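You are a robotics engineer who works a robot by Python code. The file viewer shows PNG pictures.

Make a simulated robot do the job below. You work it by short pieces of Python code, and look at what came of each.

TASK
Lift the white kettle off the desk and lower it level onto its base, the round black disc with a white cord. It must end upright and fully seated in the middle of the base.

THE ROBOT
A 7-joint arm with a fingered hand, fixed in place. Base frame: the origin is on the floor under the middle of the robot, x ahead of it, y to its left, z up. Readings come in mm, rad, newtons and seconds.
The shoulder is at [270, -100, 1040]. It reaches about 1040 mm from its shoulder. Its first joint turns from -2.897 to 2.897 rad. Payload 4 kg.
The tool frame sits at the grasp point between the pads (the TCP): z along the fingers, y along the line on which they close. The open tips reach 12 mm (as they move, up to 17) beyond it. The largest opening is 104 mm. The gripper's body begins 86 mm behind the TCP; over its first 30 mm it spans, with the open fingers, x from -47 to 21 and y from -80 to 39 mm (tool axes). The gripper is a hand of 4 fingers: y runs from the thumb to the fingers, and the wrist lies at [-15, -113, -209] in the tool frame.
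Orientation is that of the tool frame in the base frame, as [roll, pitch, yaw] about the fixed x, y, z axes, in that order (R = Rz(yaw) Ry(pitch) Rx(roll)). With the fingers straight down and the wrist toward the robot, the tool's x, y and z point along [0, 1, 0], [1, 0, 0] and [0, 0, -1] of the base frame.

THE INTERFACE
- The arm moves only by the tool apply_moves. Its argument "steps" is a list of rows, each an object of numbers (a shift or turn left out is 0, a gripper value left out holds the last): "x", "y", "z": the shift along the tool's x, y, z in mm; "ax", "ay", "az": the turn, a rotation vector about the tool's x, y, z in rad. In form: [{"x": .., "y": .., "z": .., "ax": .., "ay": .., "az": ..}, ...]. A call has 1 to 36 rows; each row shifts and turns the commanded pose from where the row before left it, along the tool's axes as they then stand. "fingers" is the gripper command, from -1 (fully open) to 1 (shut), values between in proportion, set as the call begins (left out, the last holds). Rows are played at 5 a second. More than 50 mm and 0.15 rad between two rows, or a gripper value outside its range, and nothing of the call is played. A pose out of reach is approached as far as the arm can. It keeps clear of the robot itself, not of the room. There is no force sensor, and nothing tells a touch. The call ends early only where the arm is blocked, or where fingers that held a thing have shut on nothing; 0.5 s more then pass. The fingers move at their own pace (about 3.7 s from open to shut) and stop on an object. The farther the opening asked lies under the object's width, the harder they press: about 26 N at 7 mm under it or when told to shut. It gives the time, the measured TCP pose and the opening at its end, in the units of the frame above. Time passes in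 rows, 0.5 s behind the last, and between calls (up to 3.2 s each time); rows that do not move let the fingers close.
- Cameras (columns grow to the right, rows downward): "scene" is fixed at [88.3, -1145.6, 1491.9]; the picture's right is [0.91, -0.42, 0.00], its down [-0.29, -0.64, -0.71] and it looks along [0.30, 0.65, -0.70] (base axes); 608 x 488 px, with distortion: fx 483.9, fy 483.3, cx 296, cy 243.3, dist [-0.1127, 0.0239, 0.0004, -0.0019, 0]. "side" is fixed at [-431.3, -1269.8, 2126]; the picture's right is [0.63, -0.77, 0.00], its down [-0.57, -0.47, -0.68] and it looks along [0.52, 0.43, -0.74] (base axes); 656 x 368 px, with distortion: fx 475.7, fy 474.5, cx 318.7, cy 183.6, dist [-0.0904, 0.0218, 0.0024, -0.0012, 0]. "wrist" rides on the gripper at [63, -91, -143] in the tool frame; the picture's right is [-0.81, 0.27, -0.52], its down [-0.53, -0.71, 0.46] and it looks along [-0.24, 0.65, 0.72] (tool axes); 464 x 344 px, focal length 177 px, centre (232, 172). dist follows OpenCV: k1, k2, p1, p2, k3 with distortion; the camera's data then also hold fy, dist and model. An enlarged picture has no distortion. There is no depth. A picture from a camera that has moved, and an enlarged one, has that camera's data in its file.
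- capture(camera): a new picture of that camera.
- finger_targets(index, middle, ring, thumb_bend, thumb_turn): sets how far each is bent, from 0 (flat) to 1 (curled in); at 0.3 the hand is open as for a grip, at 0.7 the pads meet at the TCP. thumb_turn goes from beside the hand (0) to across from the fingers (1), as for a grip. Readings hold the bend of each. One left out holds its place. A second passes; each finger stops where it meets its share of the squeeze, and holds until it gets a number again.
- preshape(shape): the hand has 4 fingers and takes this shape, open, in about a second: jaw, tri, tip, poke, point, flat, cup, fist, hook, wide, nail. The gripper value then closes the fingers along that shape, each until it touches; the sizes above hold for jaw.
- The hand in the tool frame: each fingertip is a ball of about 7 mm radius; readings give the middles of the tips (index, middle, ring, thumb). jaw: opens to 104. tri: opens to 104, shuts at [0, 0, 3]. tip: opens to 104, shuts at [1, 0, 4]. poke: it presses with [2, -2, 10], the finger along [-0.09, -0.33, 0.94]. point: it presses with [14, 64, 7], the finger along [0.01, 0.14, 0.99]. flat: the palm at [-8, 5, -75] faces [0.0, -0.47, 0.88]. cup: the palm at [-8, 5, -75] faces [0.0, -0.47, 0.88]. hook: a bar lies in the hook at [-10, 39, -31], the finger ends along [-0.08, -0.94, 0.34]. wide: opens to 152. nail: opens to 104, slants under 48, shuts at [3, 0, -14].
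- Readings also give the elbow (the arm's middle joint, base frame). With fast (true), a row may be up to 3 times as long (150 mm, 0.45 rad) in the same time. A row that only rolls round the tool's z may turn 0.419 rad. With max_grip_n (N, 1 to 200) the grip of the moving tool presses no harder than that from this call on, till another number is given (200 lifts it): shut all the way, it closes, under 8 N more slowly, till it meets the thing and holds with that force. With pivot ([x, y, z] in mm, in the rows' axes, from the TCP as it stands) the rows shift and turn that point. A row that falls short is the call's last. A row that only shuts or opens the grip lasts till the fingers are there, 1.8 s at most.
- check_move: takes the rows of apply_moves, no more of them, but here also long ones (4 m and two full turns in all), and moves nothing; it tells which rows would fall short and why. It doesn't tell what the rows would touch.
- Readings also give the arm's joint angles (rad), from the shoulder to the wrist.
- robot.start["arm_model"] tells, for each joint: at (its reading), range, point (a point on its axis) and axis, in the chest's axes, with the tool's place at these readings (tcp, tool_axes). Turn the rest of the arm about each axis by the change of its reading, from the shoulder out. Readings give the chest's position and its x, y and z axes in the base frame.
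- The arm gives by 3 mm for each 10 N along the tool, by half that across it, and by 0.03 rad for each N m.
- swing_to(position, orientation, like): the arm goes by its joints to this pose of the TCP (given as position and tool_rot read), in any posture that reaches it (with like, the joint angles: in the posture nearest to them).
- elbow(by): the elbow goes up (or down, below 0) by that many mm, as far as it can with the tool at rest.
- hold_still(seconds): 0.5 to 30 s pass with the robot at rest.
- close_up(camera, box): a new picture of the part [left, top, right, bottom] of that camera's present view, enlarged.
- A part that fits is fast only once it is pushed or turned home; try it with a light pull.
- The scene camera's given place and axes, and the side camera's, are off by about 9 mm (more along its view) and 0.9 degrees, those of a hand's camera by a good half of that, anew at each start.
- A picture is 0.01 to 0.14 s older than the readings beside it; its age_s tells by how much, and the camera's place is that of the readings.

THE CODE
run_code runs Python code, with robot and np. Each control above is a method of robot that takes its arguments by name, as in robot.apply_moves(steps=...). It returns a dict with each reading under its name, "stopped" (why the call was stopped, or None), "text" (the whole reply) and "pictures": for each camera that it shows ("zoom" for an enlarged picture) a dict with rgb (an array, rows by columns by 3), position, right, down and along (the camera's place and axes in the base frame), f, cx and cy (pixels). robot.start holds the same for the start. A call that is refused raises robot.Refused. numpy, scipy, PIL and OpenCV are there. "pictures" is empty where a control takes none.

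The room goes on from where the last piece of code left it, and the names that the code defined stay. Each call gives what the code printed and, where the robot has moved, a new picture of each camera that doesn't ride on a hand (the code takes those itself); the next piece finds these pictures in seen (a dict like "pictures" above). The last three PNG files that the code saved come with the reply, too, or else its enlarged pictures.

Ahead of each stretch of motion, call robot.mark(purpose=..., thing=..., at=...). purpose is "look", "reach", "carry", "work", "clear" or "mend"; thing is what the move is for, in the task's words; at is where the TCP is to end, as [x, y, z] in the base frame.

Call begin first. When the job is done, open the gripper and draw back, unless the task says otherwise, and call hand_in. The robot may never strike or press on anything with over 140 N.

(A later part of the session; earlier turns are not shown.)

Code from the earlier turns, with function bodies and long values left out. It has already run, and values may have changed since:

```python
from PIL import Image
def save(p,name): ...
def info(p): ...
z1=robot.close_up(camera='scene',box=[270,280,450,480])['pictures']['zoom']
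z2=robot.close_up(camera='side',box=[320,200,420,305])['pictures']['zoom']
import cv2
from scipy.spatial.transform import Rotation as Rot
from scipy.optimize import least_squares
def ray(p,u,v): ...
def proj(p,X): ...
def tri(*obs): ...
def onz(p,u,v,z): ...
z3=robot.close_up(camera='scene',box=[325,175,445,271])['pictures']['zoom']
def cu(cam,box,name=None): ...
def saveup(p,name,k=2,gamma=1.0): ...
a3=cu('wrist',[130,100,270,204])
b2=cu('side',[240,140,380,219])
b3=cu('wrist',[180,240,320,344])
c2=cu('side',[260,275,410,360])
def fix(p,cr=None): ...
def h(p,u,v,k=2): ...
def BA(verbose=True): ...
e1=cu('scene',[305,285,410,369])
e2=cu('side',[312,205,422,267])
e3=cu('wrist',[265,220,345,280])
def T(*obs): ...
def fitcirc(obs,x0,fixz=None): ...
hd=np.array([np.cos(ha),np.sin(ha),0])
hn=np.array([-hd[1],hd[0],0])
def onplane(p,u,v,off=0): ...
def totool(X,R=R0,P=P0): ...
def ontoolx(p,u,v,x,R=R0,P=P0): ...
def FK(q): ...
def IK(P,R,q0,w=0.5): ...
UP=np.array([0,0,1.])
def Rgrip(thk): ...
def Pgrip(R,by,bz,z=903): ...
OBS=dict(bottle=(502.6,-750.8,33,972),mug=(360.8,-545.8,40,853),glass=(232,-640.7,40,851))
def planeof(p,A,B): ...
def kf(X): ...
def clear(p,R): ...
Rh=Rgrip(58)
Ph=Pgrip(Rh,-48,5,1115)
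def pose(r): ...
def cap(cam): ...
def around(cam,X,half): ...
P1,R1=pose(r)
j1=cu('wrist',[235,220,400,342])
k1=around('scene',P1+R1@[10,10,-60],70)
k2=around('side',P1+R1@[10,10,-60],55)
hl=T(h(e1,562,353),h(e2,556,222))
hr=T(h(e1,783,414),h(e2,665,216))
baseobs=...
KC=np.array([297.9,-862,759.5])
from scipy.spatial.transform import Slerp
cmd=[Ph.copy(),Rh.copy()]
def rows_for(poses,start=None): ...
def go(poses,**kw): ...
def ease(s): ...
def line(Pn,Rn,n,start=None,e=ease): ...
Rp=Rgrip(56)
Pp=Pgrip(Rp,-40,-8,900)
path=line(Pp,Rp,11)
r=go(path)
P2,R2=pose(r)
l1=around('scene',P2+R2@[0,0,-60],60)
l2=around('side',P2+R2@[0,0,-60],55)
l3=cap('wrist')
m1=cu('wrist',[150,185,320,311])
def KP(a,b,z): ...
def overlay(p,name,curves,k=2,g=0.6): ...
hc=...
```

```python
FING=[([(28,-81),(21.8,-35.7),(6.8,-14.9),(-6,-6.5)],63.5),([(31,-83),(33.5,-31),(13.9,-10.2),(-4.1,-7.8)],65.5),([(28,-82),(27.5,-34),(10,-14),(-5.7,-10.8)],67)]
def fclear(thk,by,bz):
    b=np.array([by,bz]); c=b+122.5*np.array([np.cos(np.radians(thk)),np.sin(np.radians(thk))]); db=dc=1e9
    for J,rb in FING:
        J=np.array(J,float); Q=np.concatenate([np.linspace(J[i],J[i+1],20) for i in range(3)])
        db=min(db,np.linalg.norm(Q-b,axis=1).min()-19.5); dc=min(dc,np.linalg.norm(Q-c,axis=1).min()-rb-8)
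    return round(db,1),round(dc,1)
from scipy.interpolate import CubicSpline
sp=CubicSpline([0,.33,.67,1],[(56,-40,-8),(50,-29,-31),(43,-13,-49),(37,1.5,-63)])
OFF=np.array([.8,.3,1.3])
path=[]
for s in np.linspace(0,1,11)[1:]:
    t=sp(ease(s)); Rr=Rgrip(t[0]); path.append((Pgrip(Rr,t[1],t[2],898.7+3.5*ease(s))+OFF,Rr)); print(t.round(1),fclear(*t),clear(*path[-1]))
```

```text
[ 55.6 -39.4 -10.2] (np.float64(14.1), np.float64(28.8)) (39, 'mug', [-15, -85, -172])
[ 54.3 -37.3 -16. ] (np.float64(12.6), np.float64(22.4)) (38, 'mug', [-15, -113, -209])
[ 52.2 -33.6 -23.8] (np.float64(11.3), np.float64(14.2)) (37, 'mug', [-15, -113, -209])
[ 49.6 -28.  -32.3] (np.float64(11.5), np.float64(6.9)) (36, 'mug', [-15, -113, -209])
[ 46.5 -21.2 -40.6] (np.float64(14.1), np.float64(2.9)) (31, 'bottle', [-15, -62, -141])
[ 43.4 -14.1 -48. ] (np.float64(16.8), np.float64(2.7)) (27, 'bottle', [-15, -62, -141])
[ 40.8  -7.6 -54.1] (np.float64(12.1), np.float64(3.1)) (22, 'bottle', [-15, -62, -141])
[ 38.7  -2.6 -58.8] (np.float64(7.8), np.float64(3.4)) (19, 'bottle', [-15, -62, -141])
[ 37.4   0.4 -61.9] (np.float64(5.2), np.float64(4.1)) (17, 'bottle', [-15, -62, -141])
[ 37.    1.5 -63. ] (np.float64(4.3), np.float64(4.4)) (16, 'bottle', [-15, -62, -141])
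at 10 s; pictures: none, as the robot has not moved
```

```python
sp=CubicSpline([0,.33,.67,1],[(56,-40,-8),(50,-27,-29),(42.5,-10,-46),(36,1.5,-62.5)])
path=[]
for s in np.linspace(0,1,11)[1:]:
    t=sp(ease(s)); Rr=Rgrip(t[0]); path.append((Pgrip(Rr,t[1],t[2],898.7+3.5*ease(s))+OFF,Rr)); print(t.round(1),fclear(*t),clear(*path[-1]))
r=go(path); P3,R3=pose(r)
def look3(X,hs=60,hd_=55):
    A=around('scene',X,hs); saveup(A,'a1.png',2,0.6)
    B=around('side',X,hd_); saveup(B,'a2.png',2,0.6)
    C=cu('wrist',[150,110,370,274]); saveup(C,'a3.png',2,0.6)
    return A,B,C
n1,n2,n3=look3(KP(130,0,910))
```

```text
[ 55.6 -39.2 -10.1] (np.float64(13.9), np.float64(29.0)) (39, 'mug', [-15, -85, -172])
[ 54.4 -36.8 -15.4] (np.float64(11.9), np.float64(23.1)) (39, 'mug', [-15, -113, -209])
[ 52.3 -32.3 -22.5] (np.float64(9.6), np.float64(15.9)) (38, 'mug', [-15, -113, -209])
[ 49.5 -25.9 -30.2] (np.float64(8.5), np.float64(9.8)) (37, 'bottle', [-15, -62, -141])
[ 46.3 -18.4 -37.8] (np.float64(10.3), np.float64(6.8)) (32, 'bottle', [-15, -62, -141])
[ 43. -11. -45.] (np.float64(12.5), np.float64(7.0)) (27, 'bottle', [-15, -62, -141])
[ 40.1  -5.  -51.5] (np.float64(9.2), np.float64(6.7)) (24, 'bottle', [-15, -62, -141])
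[ 37.8  -1.1 -57. ] (np.float64(6.1), np.float64(5.7)) (21, 'bottle', [-15, -62, -141])
[ 36.5   0.9 -61. ] (np.float64(4.6), np.float64(5.1)) (19, 'bottle', [-15, -62, -141])
[ 36.    1.5 -62.5] (np.float64(4.2), np.float64(4.9)) (18, 'bottle', [-15, -62, -141])
t: 12.5
position: [396.1, -835.4, 902.0]
tool_rot: [2.697, -1.566, -0.961]
opening: 106.1
shape: fingers
bend: [0.76, 0.76, 0.76, 0.22, 0.13]
fingertips: [[5.2, -5.9, -5.8], [-10.0, -4.1, -7.8], [-25.8, -5.7, -10.8], [102.9, -44.7, -65.0]]
joint angles: [1.145, 1.016, -0.061, 1.778, 0.915, -1.312, 1.33]
elbow: [424.6, -450.4, 1230.1]
joints allow a turn about the tool's z of: [3.142, -6.283]
chest position: [271.8, -2.5, 1039.7]
chest axes: [[1.0, 0.0, -0.0015], [0.0, 1.0, 0.0024], [0.0015, -0.0024, 1.0]]
stopped None err [-0.3  0.7 -1.5] [0.23 0.16 0.17]
at 13 s; pictures: scene, side, a1.png, a2.png, a3.png
```

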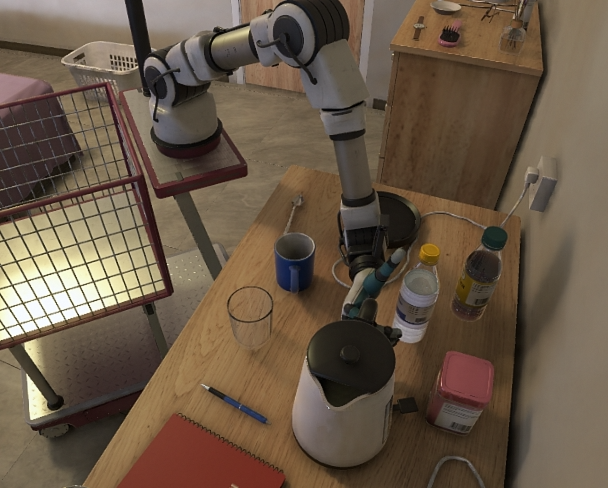

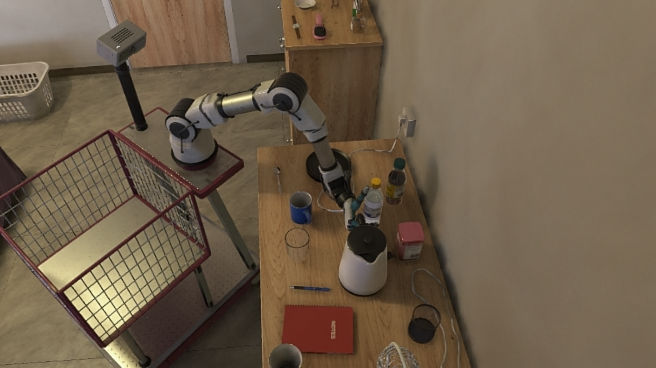

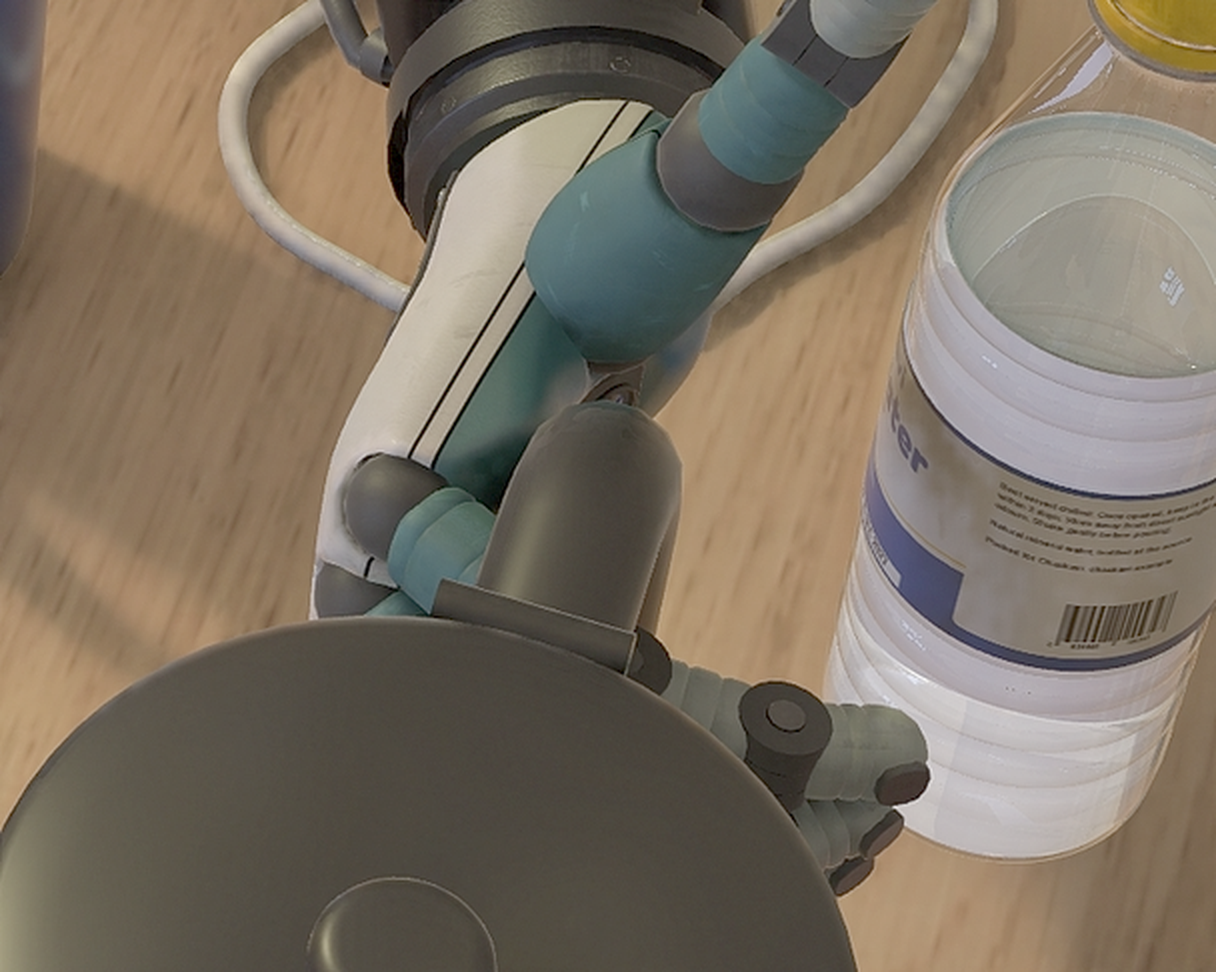

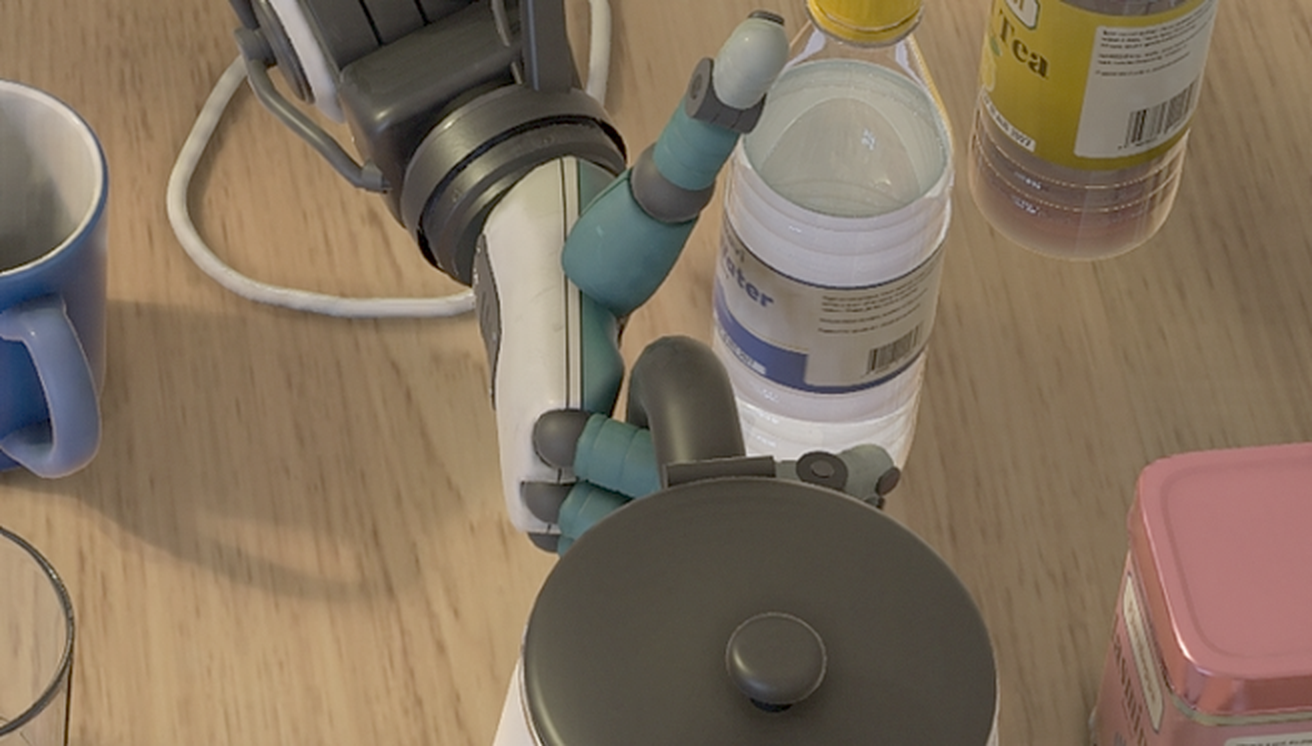

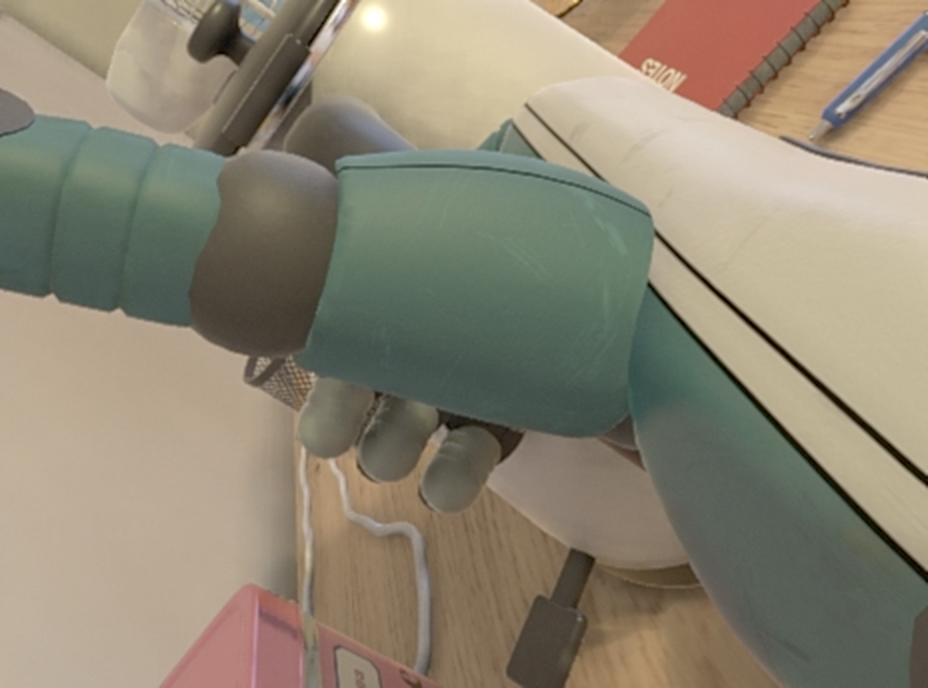

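```python
r=robot.finger_targets(index=1,middle=1,ring=1); print(r['text'])
r=robot.hold_still(seconds=1.0); print(r['text'])
o1,o2,o3=look3(KP(130,0,910))
```

```text
t: 13.8
position: [395.8, -835.3, 902.1]
tool_rot: [2.299, -1.569, -0.564]
opening: 96.5
shape: fingers
bend: [0.84, 0.89, 0.9, 0.23, 0.15]
fingertips: [[4.5, -16.4, -22.1], [-9.4, -20.6, -36.6], [-23.3, -24.2, -41.5], [102.9, -44.7, -65.0]]
joint angles: [1.147, 1.016, -0.061, 1.778, 0.915, -1.312, 1.33]
elbow: [424.6, -450.4, 1230.1]
chest position: [271.8, -2.5, 1039.7]
chest axes: [[1.0, 0.0, -0.0015], [0.0, 1.0, 0.0024], [0.0015, -0.0024, 1.0]]
t: 14.8
position: [395.8, -835.3, 902.0]
tool_rot: [2.892, -1.567, -1.159]
opening: 92.7
shape: fingers
bend: [0.89, 0.95, 0.95, 0.21, 0.14]
fingertips: [[4.2, -17.7, -36.5], [-8.7, -15.0, -48.3], [-24.5, -17.9, -53.8], [102.9, -44.7, -65.0]]
joint angles: [1.147, 1.016, -0.061, 1.778, 0.915, -1.312, 1.33]
elbow: [424.6, -450.4, 1230.1]
chest position: [271.8, -2.5, 1039.7]
chest axes: [[1.0, 0.0, -0.0015], [0.0, 1.0, 0.0024], [0.0015, -0.0024, 1.0]]
at 15 s; pictures: scene, side, a1.png, a2.png, a3.png
```

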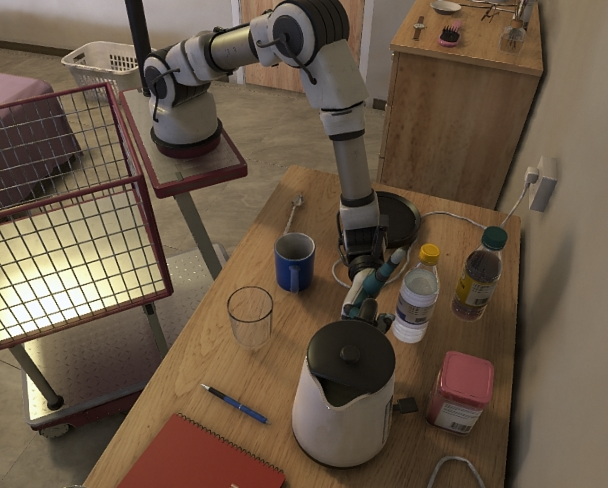

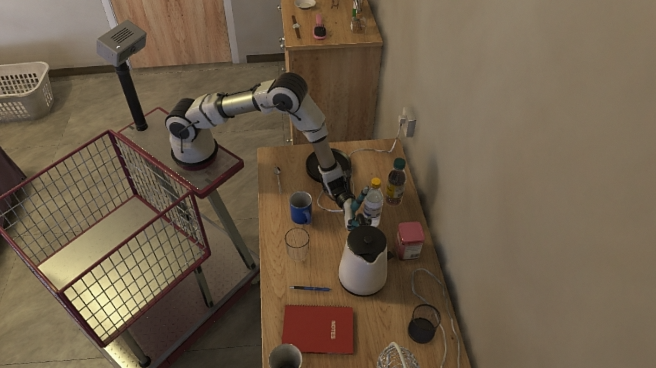

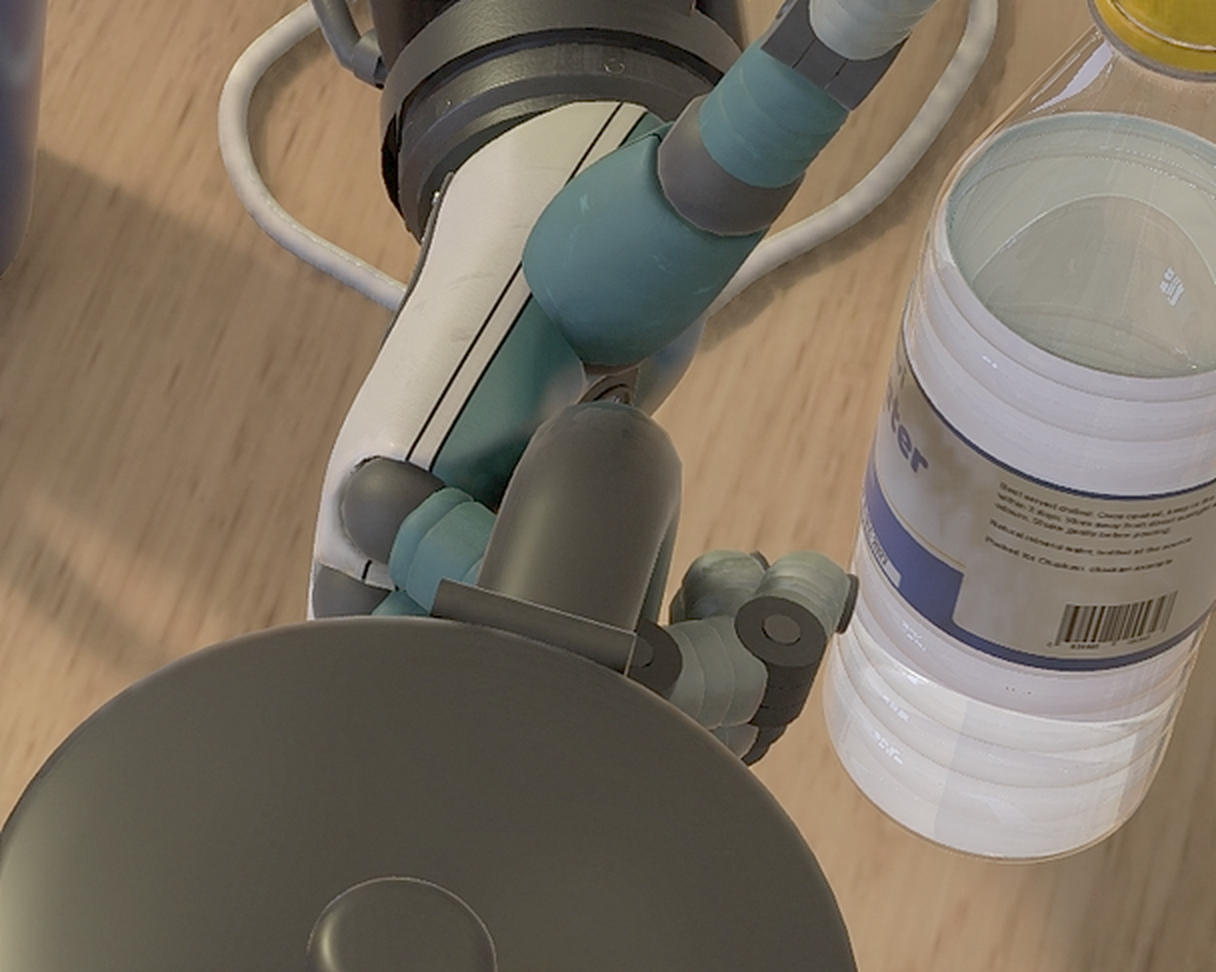

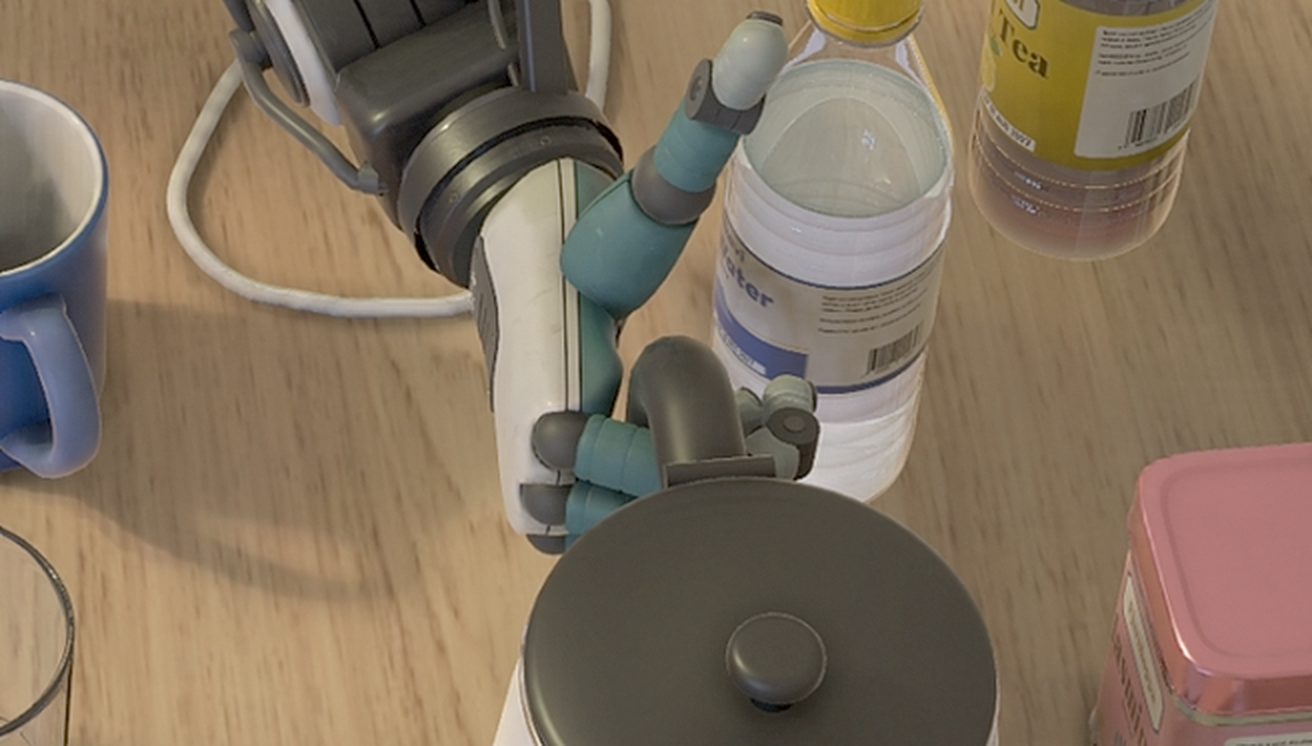

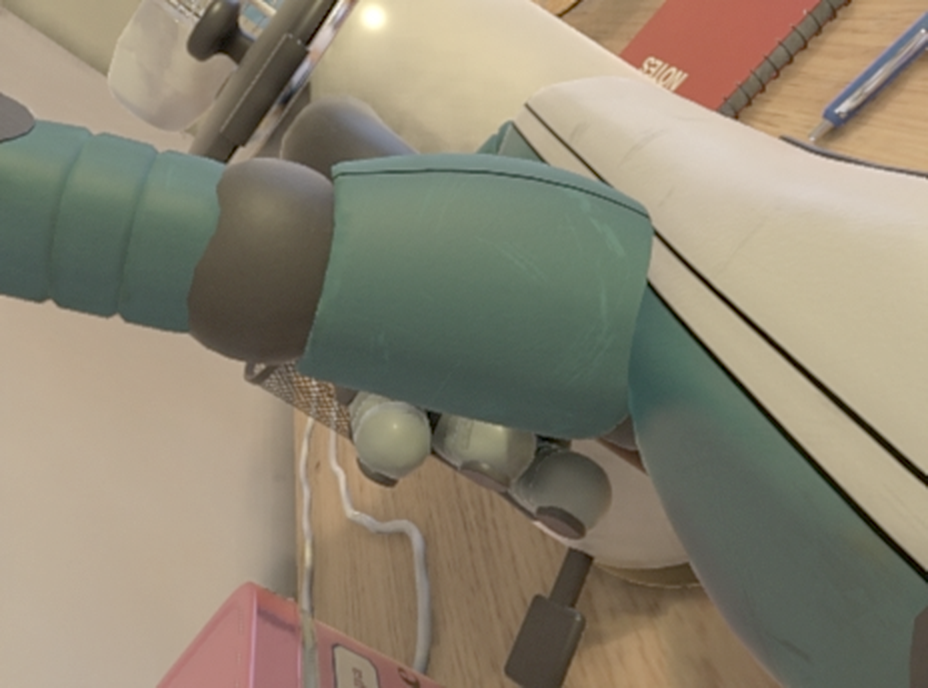

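```python
prev=np.array(r['fingertips'])
for i in range(5):
    r=robot.hold_still(seconds=0.7); ft=np.array(r['fingertips']); print(r['t'],r['bend'],r['fingertips'][:3],r['position'])
    if np.abs(ft-prev).max()<0.8: break
    prev=ft
o1,o2,o3=look3(KP(130,0,910))
```

```text
15.5 [0.93, 0.99, 0.99, 0.21, 0.14] [[4.1, -14.8, -45.5], [-9.7, -9.4, -56.1], [-25.1, -10.9, -60.7]] [396.6, -835.5, 902.2]
16.2 [0.98, 1.0, 1.0, 0.21, 0.14] [[3.3, -8.8, -54.3], [-10.4, -7.1, -55.9], [-25.1, -9.5, -63.4]] [396.2, -835.7, 902.4]
16.9 [0.98, 1.0, 1.0, 0.2, 0.14] [[3.4, -7.9, -54.9], [-9.9, -7.4, -57.3], [-25.1, -9.5, -63.4]] [396.3, -835.6, 902.4]
17.6 [0.98, 1.0, 1.0, 0.2, 0.14] [[3.4, -7.9, -54.9], [-9.9, -7.4, -57.3], [-25.4, -9.1, -62.7]] [396.3, -835.6, 902.4]
at 18 s; pictures: scene, side, a1.png, a2.png, a3.png
```

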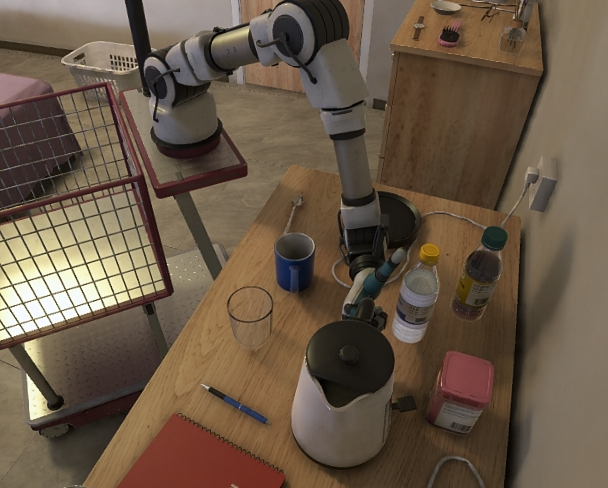

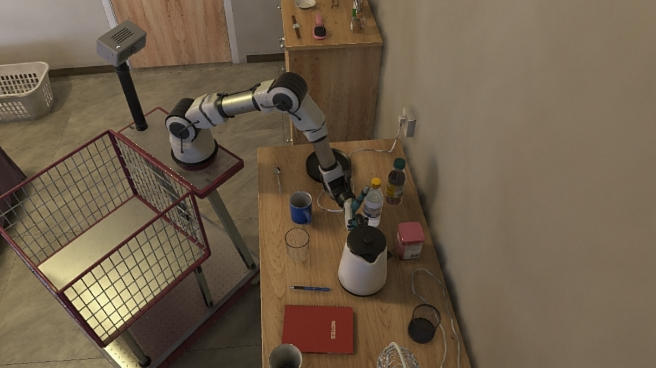

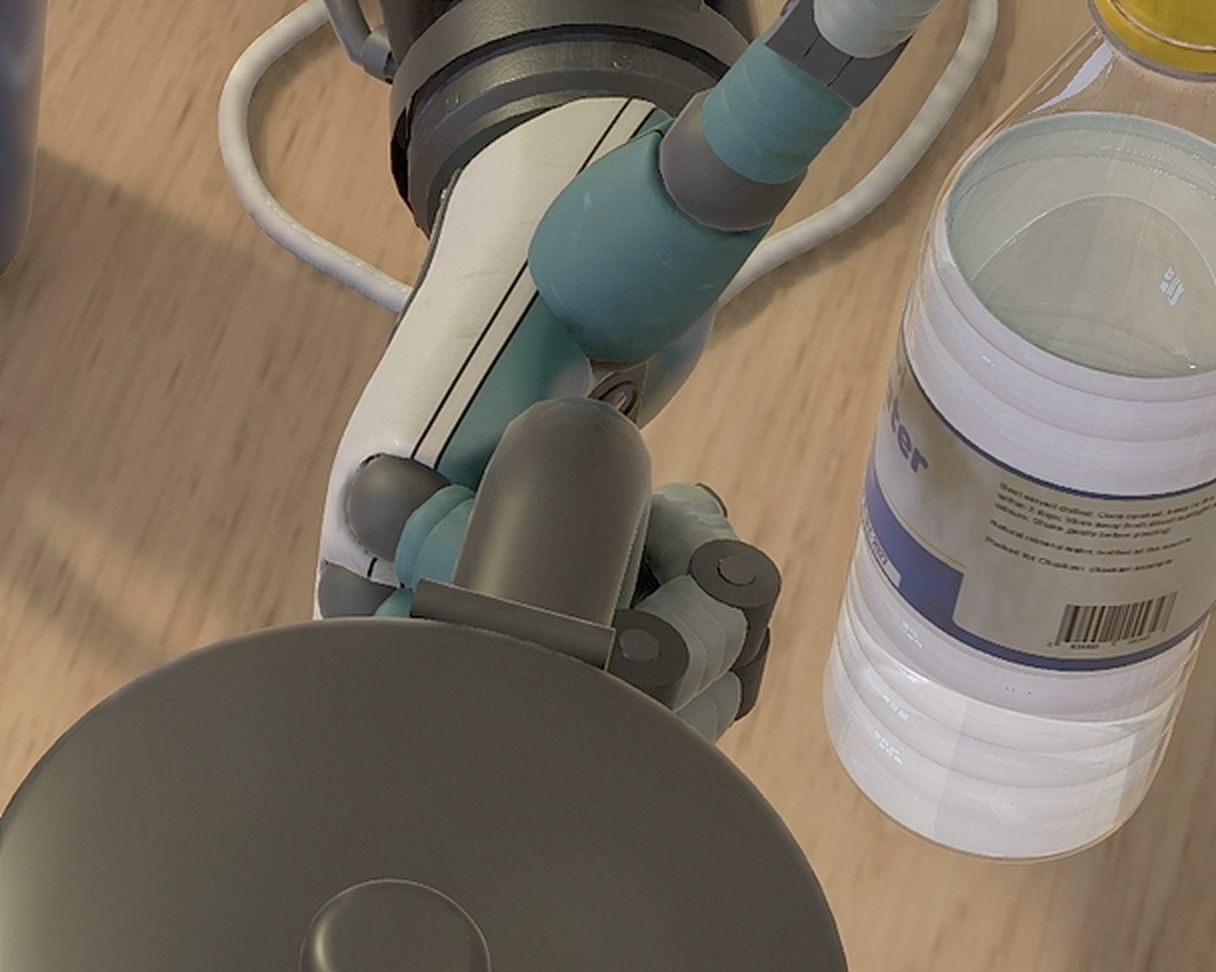

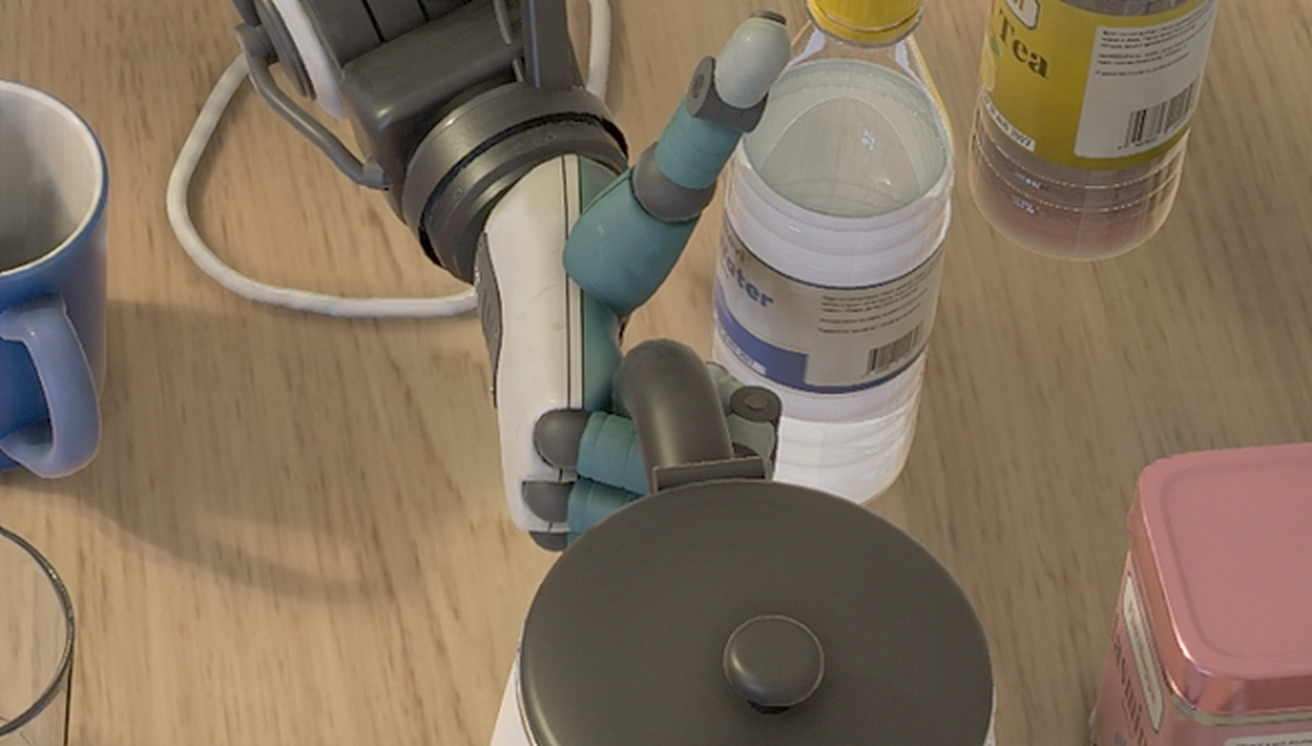

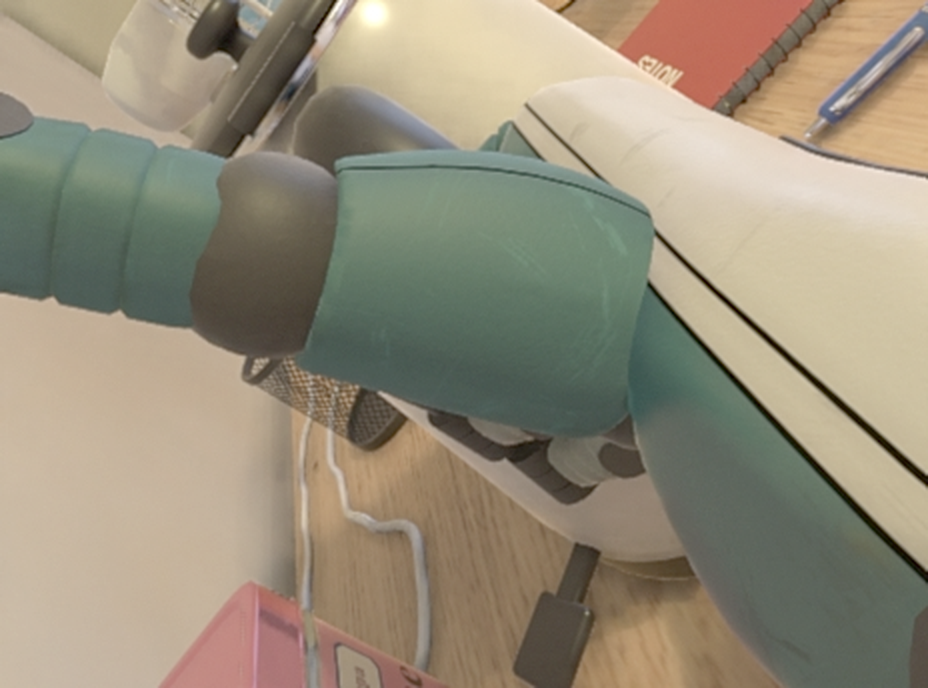

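```python
P4,R4=pose(r)
for n,obs in dict(iDIP=[h(o1,737,571),h(o2,756,402)],hl=[h(o1,420,577),h(o2,651,467)],hr=[h(o1,615,629),h(o2,763,458)],knob=[h(o1,395,966),h(o2,773,661)],elb=[h(o1,572,478),h(o2,659,386)]).items():
    X,e=T(*obs); print(n,totool(X,R4,P4),e,kf(X))
print('iPIP',ontoolx(*h(o1,639,646),17.5,R4,P4),'itip',ontoolx(*h(o1,680,525),4,R4,P4))
print('bar',totool(KP(122.5,4.5,890),R4,P4))
p1=cu('wrist',[225,190,325,264]); saveup(p1,'a1.png',2,0.5)
p2=cu('scene',[330,280,430,360]); saveup(p2,'a2.png',2,0.45)
```

```text
iDIP [ 12.2  -6.2 -40.1] [0.0, 0.0] [116.6 -22.7 914.7]
hl [ 57.5  59.5 -41.3] [0.1, 0.1] [ 64.2  17.2 959.7]
hr [ 61.1  44.7 -17.1] [0.2, 0.2] [ 61.7 -11.1 963.3]
knob [ 80.  112.5  17.5] [0.2, 0.2] [-13.6   1.2 981.8]
elb [ 23.5  10.2 -61.7] [0.1, 0.1] [116.1   4.5 926. ]
iPIP [ 17.5  18.5 -34.9] itip [  4.   -9.7 -56. ]
bar [-12.5   5.3 -65.4]
at 18 s; pictures: a1.png, a2.png
```

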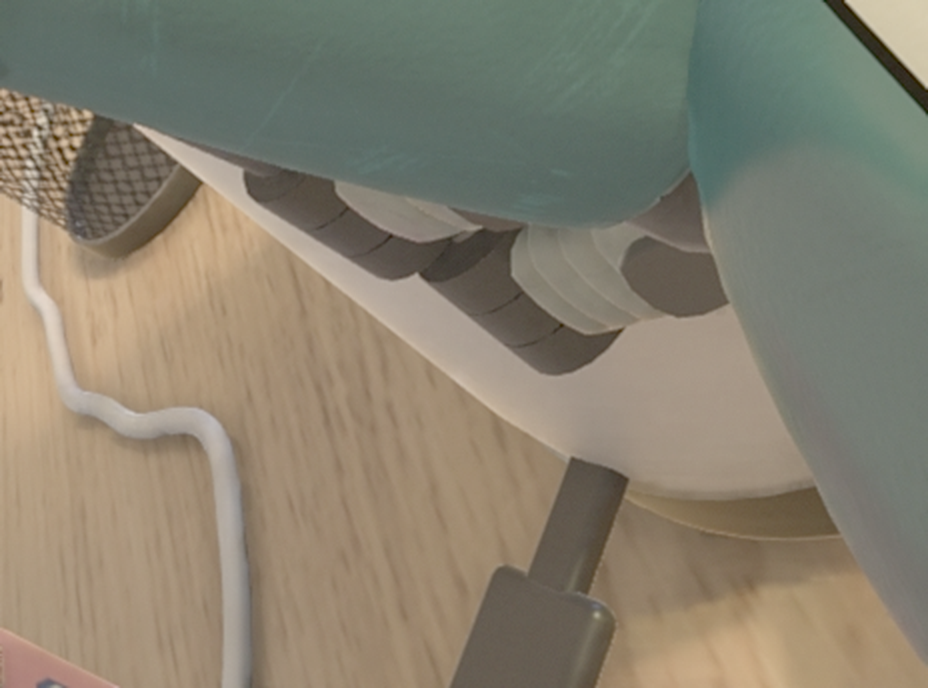

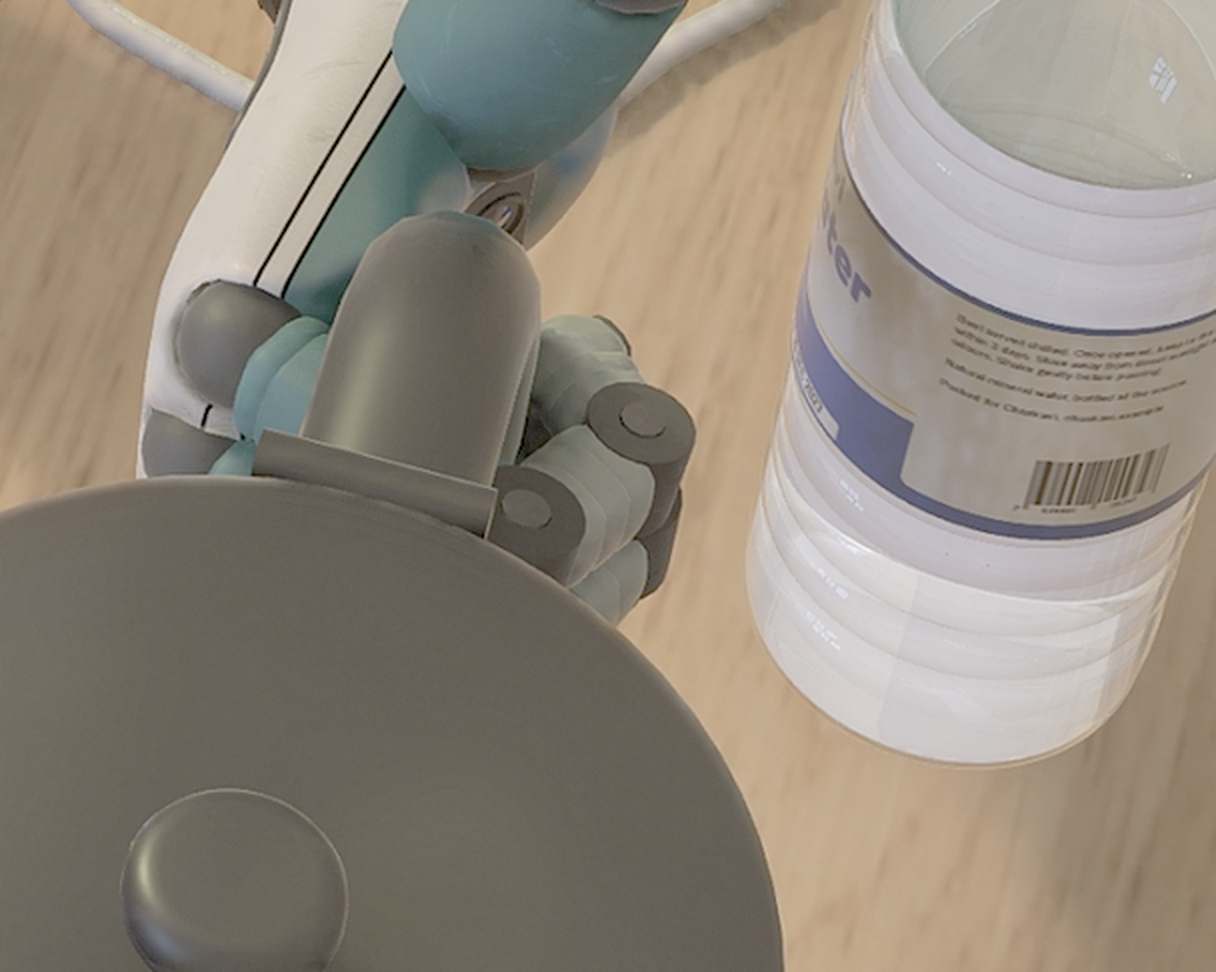

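```python
BC=np.array([618.3,-467.1,779.3])
s0=around('scene',KP(20,-10,860),112); t0=around('side',KP(20,-10,860),80)
yawc=np.radians(25); Rz=Rot.from_rotvec(UP*yawc).as_matrix()
Pend=BC*[1,1,0]+UP*772+Rz@(P4-KC)
robot.mark(purpose='carry',thing='white kettle',at=[float(v) for v in Pend.round()])
def rotabout(P,R,rv,C):
    Q=Rot.from_rotvec(rv).as_matrix(); return C+Q@(P-C),Q@R
Pn,Rn=rotabout(*cmd,hn*np.radians(3),KP(122,4,900))
r=go(line(Pn+UP*30,Rn,9)); P5,R5=pose(r)
s1=around('scene',KP(20,-10,885),112); saveup(s1,'a1.png',2,0.7)
t1=around('side',KP(20,-10,885),80); saveup(t1,'a2.png',2,0.7)
u1=cu('wrist',[150,110,370,274]); saveup(u1,'a3.png',2,0.6)
```

```text
t: 19.8
position: [396.5, -837.3, 934.0]
tool_rot: [0.769, -1.528, 0.965]
opening: 91.0
shape: fingers
bend: [1.0, 1.0, 1.0, 0.2, 0.14]
fingertips: [[5.2, -7.2, -57.9], [-10.4, -8.0, -58.1], [-25.1, -11.5, -62.5], [102.9, -44.7, -65.0]]
joint angles: [1.147, 0.97, -0.061, 1.792, 0.908, -1.335, 1.306]
elbow: [421.4, -437.3, 1248.5]
joints allow a turn about the tool's z of: [3.142, -6.283]
chest position: [272.2, -2.5, 1040.1]
chest axes: [[1.0, 0.0, -0.0016], [0.0, 1.0, 0.0029], [0.0016, -0.0029, 1.0]]
stopped None err [-0.1 -1.4 -1.3] [ 0.12 -0.71  0.06]
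at 20 s; pictures: scene, side, a1.png, a2.png, a3.png
```

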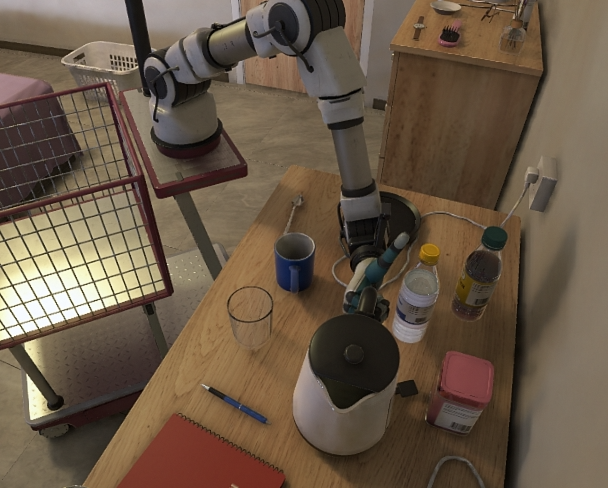

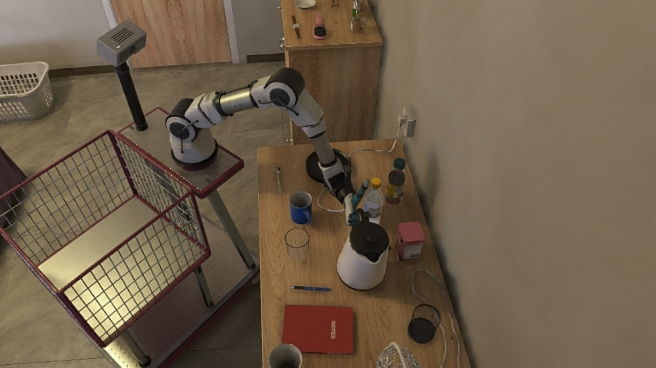

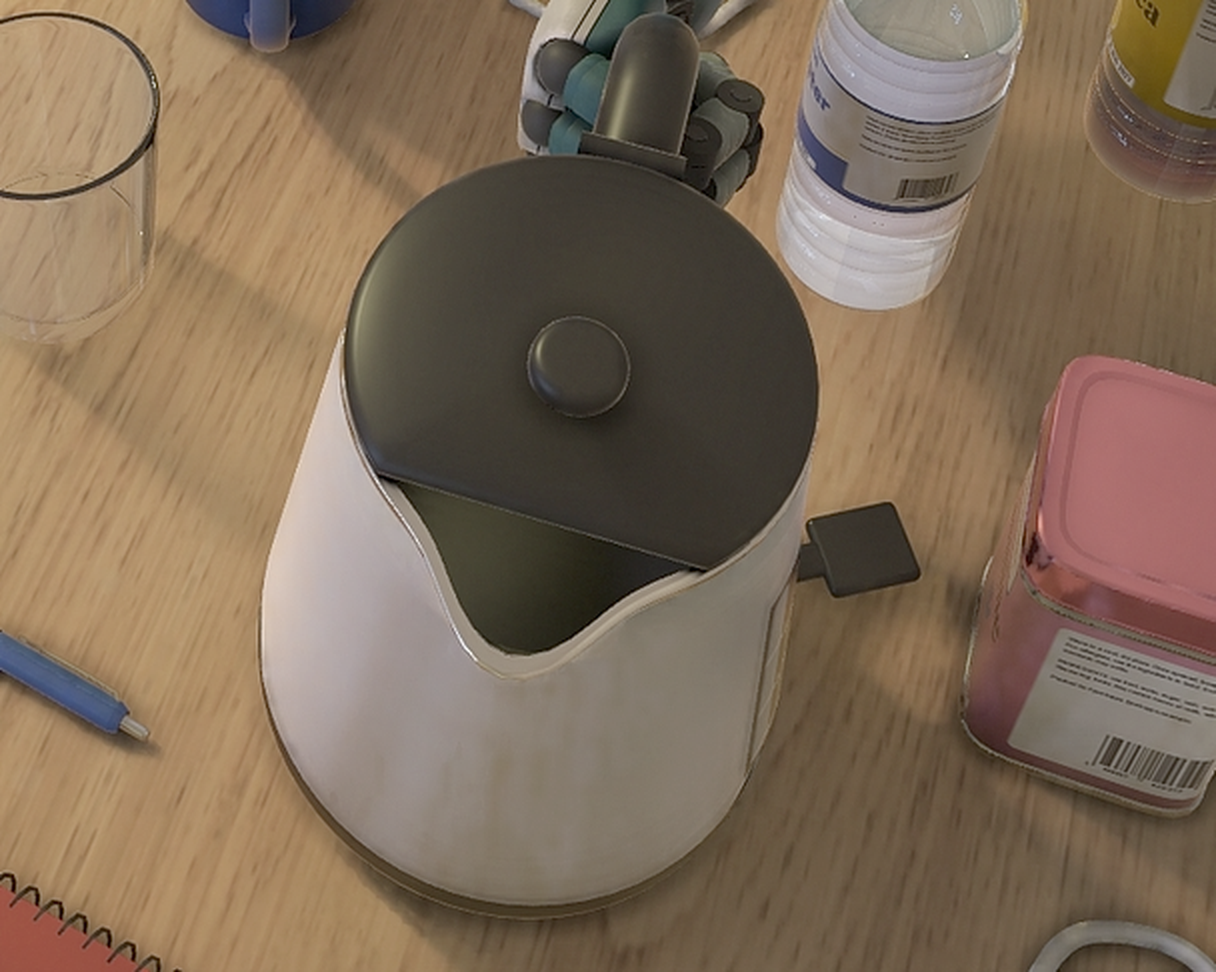

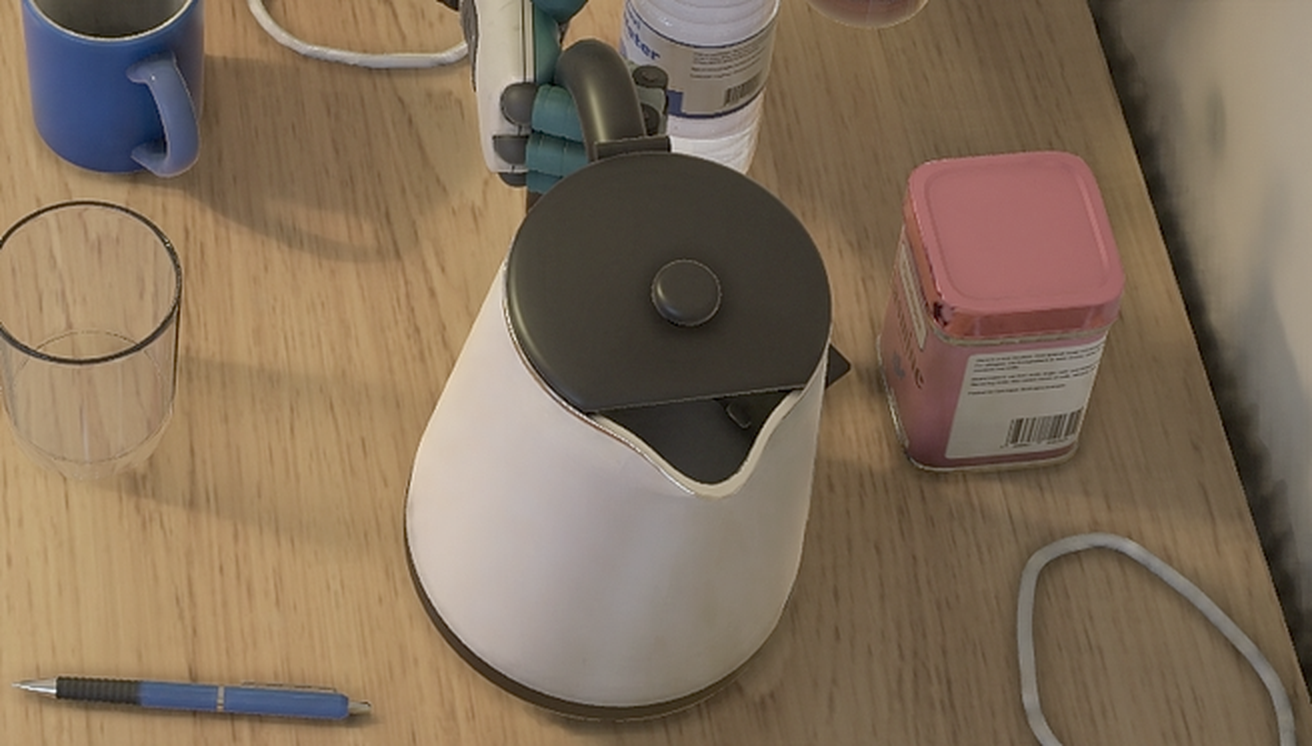

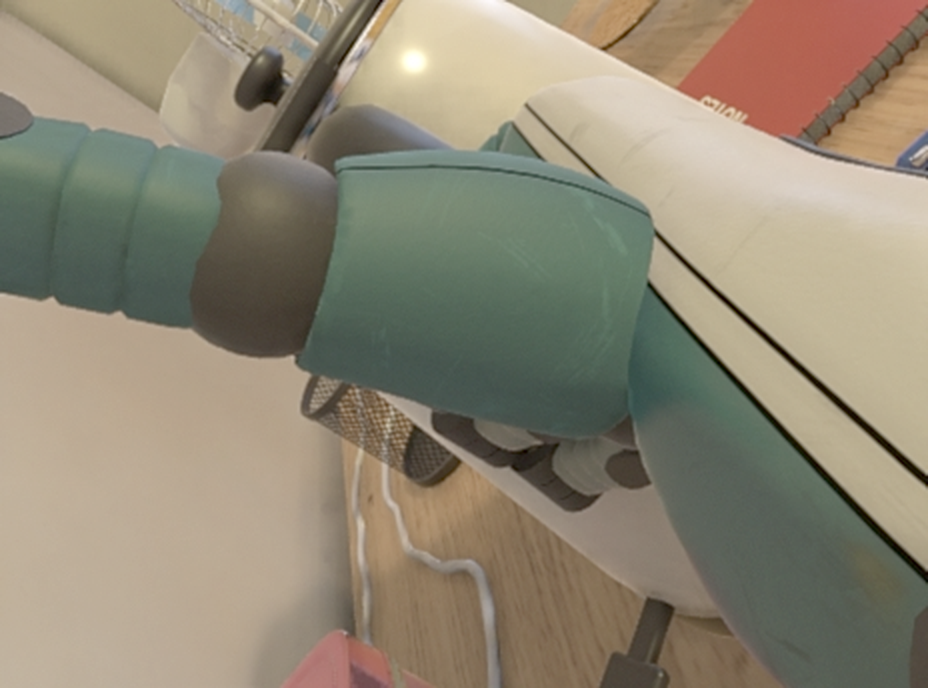

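```python
K0=np.stack([hd,hn,UP],1)
def tok(X): return (np.array(X)-KC)@K0
KM=dict(knob=tok(T(h(e1,517,795),h(e2,668,418))[0]),hl=tok(hl[0]),hr=tok(hr[0]),
 lev1=tok(T((z1,439,311),h(e2,976,606),h(e3,529,336))[0]),lev2=tok(T((z1,427,277),h(e2,919,549),h(e3,476,287))[0]))
print({k:v.round(1) for k,v in KM.items()})
from scipy.ndimage import map_coordinates,gaussian_filter
def gray(p): return gaussian_filter(np.asarray(p['rgb']).astype(float)[:,:,2],0.7)
def ring_edges(p,C,Rk,rad,z,side,span,search=10,sign=-1,n=25):
    q=fix(p); v=Rk.T@(q['position']-C); a0=np.arctan2(v[1],v[0])+(0 if side=='near' else np.pi); G=gray(p); out=[]
    for a in a0+np.radians(np.linspace(-span,span,n)):
        f=lambda a,r_: proj(q,C+Rk@[r_*np.cos(a),r_*np.sin(a),z])[0]
        x=f(a,rad); t=f(a+.01,rad)-x; nn=np.array([t[1],-t[0]]); nn/=np.linalg.norm(nn)
        if nn@(f(a,rad+1)-x)<0: nn=-nn
        ss=np.arange(-search,search,.25); S=x+ss[:,None]*nn
        if S.min()<1 or S[:,0].max()>G.shape[1]-2 or S[:,1].max()>G.shape[0]-2: continue
        g=np.gradient(map_coordinates(G,[S[:,1],S[:,0]],order=3))*sign; i=g.argmax()
        if g[i]>1.0: out.append(tuple(S[i]))
    return out
ob=[(p,1,ring_edges(p,KC,K0,78,10,'near',55,8)) for p in (z1,z2,c2,b3)]
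print([len(o[2]) for o in ob]); wr=fitcirc(ob,[298,-862,770,78]); print(wr)
WR=np.r_[tok(wr[0][:3]),wr[0][3]]
def kpose(feat,rings,C0,Rk0,search=12):
    C,Rk=C0.copy(),Rk0.copy()
    for it in range(4):
        E=[] if it==0 else [(p,ring_edges(p,C+Rk@[WR[0],WR[1],0],Rk,WR[3],WR[2],'near',55,search if it==1 else 4)) for p in rings]
        rays=[ray(fix(p),*uv) for p,L in E for uv in L]; F=[(KM[n],fix(p),u,v) for n,(p,u,v) in feat]
        def res(x):
            Rr=Rot.from_rotvec(x[3:]).as_matrix()@Rk; c=C+x[:3]; out=[]
            for M,q,u,v in F:
                X=c+Rr@M; out+=list((proj(q,X)[0]-[u,v])/q['f']*((X-q['position'])@q['along']))
            for o,d in rays:
                o=Rr.T@(o-c); d=Rr.T@d; X=o+d*(WR[2]-o[2])/d[2]; out.append(np.linalg.norm(X[:2]-WR[:2])-WR[3])
            return np.r_[out,x[3:]*1.0]
        s=least_squares(res,np.zeros(6),loss='soft_l1',f_scale=.5,x_scale=[1,1,1,.01,.01,.01]); C=C+s.x[:3]; Rk=Rot.from_rotvec(s.x[3:]).as_matrix()@Rk
    print('bottom',C.round(1),'axis',Rk[:,2].round(3),'tilt',np.degrees(np.arccos(Rk[2,2])).round(2),'yaw',np.degrees(np.arctan2(Rk[1,0],Rk[0,0])).round(1),'rms',np.sqrt(np.mean(s.fun**2)).round(2),len(rays),'lowest',(C[2]-78*np.hypot(*Rk[:2,2])).round(1))
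    return C,Rk
C5,K5=kpose([('knob',h(s1,578,367)),('knob',h(t1,686,293)),('hl',h(s1,584,132)),('hr',h(s1,687,158)),('hl',h(t1,595,143)),('hr',h(t1,669,136)),('lev1',h(s1,920,577)),('lev2',h(s1,890,502)),('lev1',h(t1,850,366))],[s1,t1],KC+UP*20,K0)
print(K0.T@K5[:,2])
```

```text
{'knob': array([-13.1,   0.4, 222.3]), 'hl': array([ 63.9,  14.2, 201.8]), 'hr': array([ 62.8, -13.8, 203. ]), 'lev1': array([  51. , -114.8,   24.7]), 'lev2': array([  72. , -102.6,   24.6])}
[25, 25, 25, 25]
(array([ 297.7, -861.8,  777.6,   78.7]), np.float64(0.3))
bottom [ 305.1 -847.6  777.5] axis [-0.041 -0.108  0.993] tilt 6.65 yaw 48.7 rms 0.17 50 lowest 768.4
[-0.10558049 -0.04744771  0.99327815]
at 20 s; pictures: none, as the robot has not moved
```

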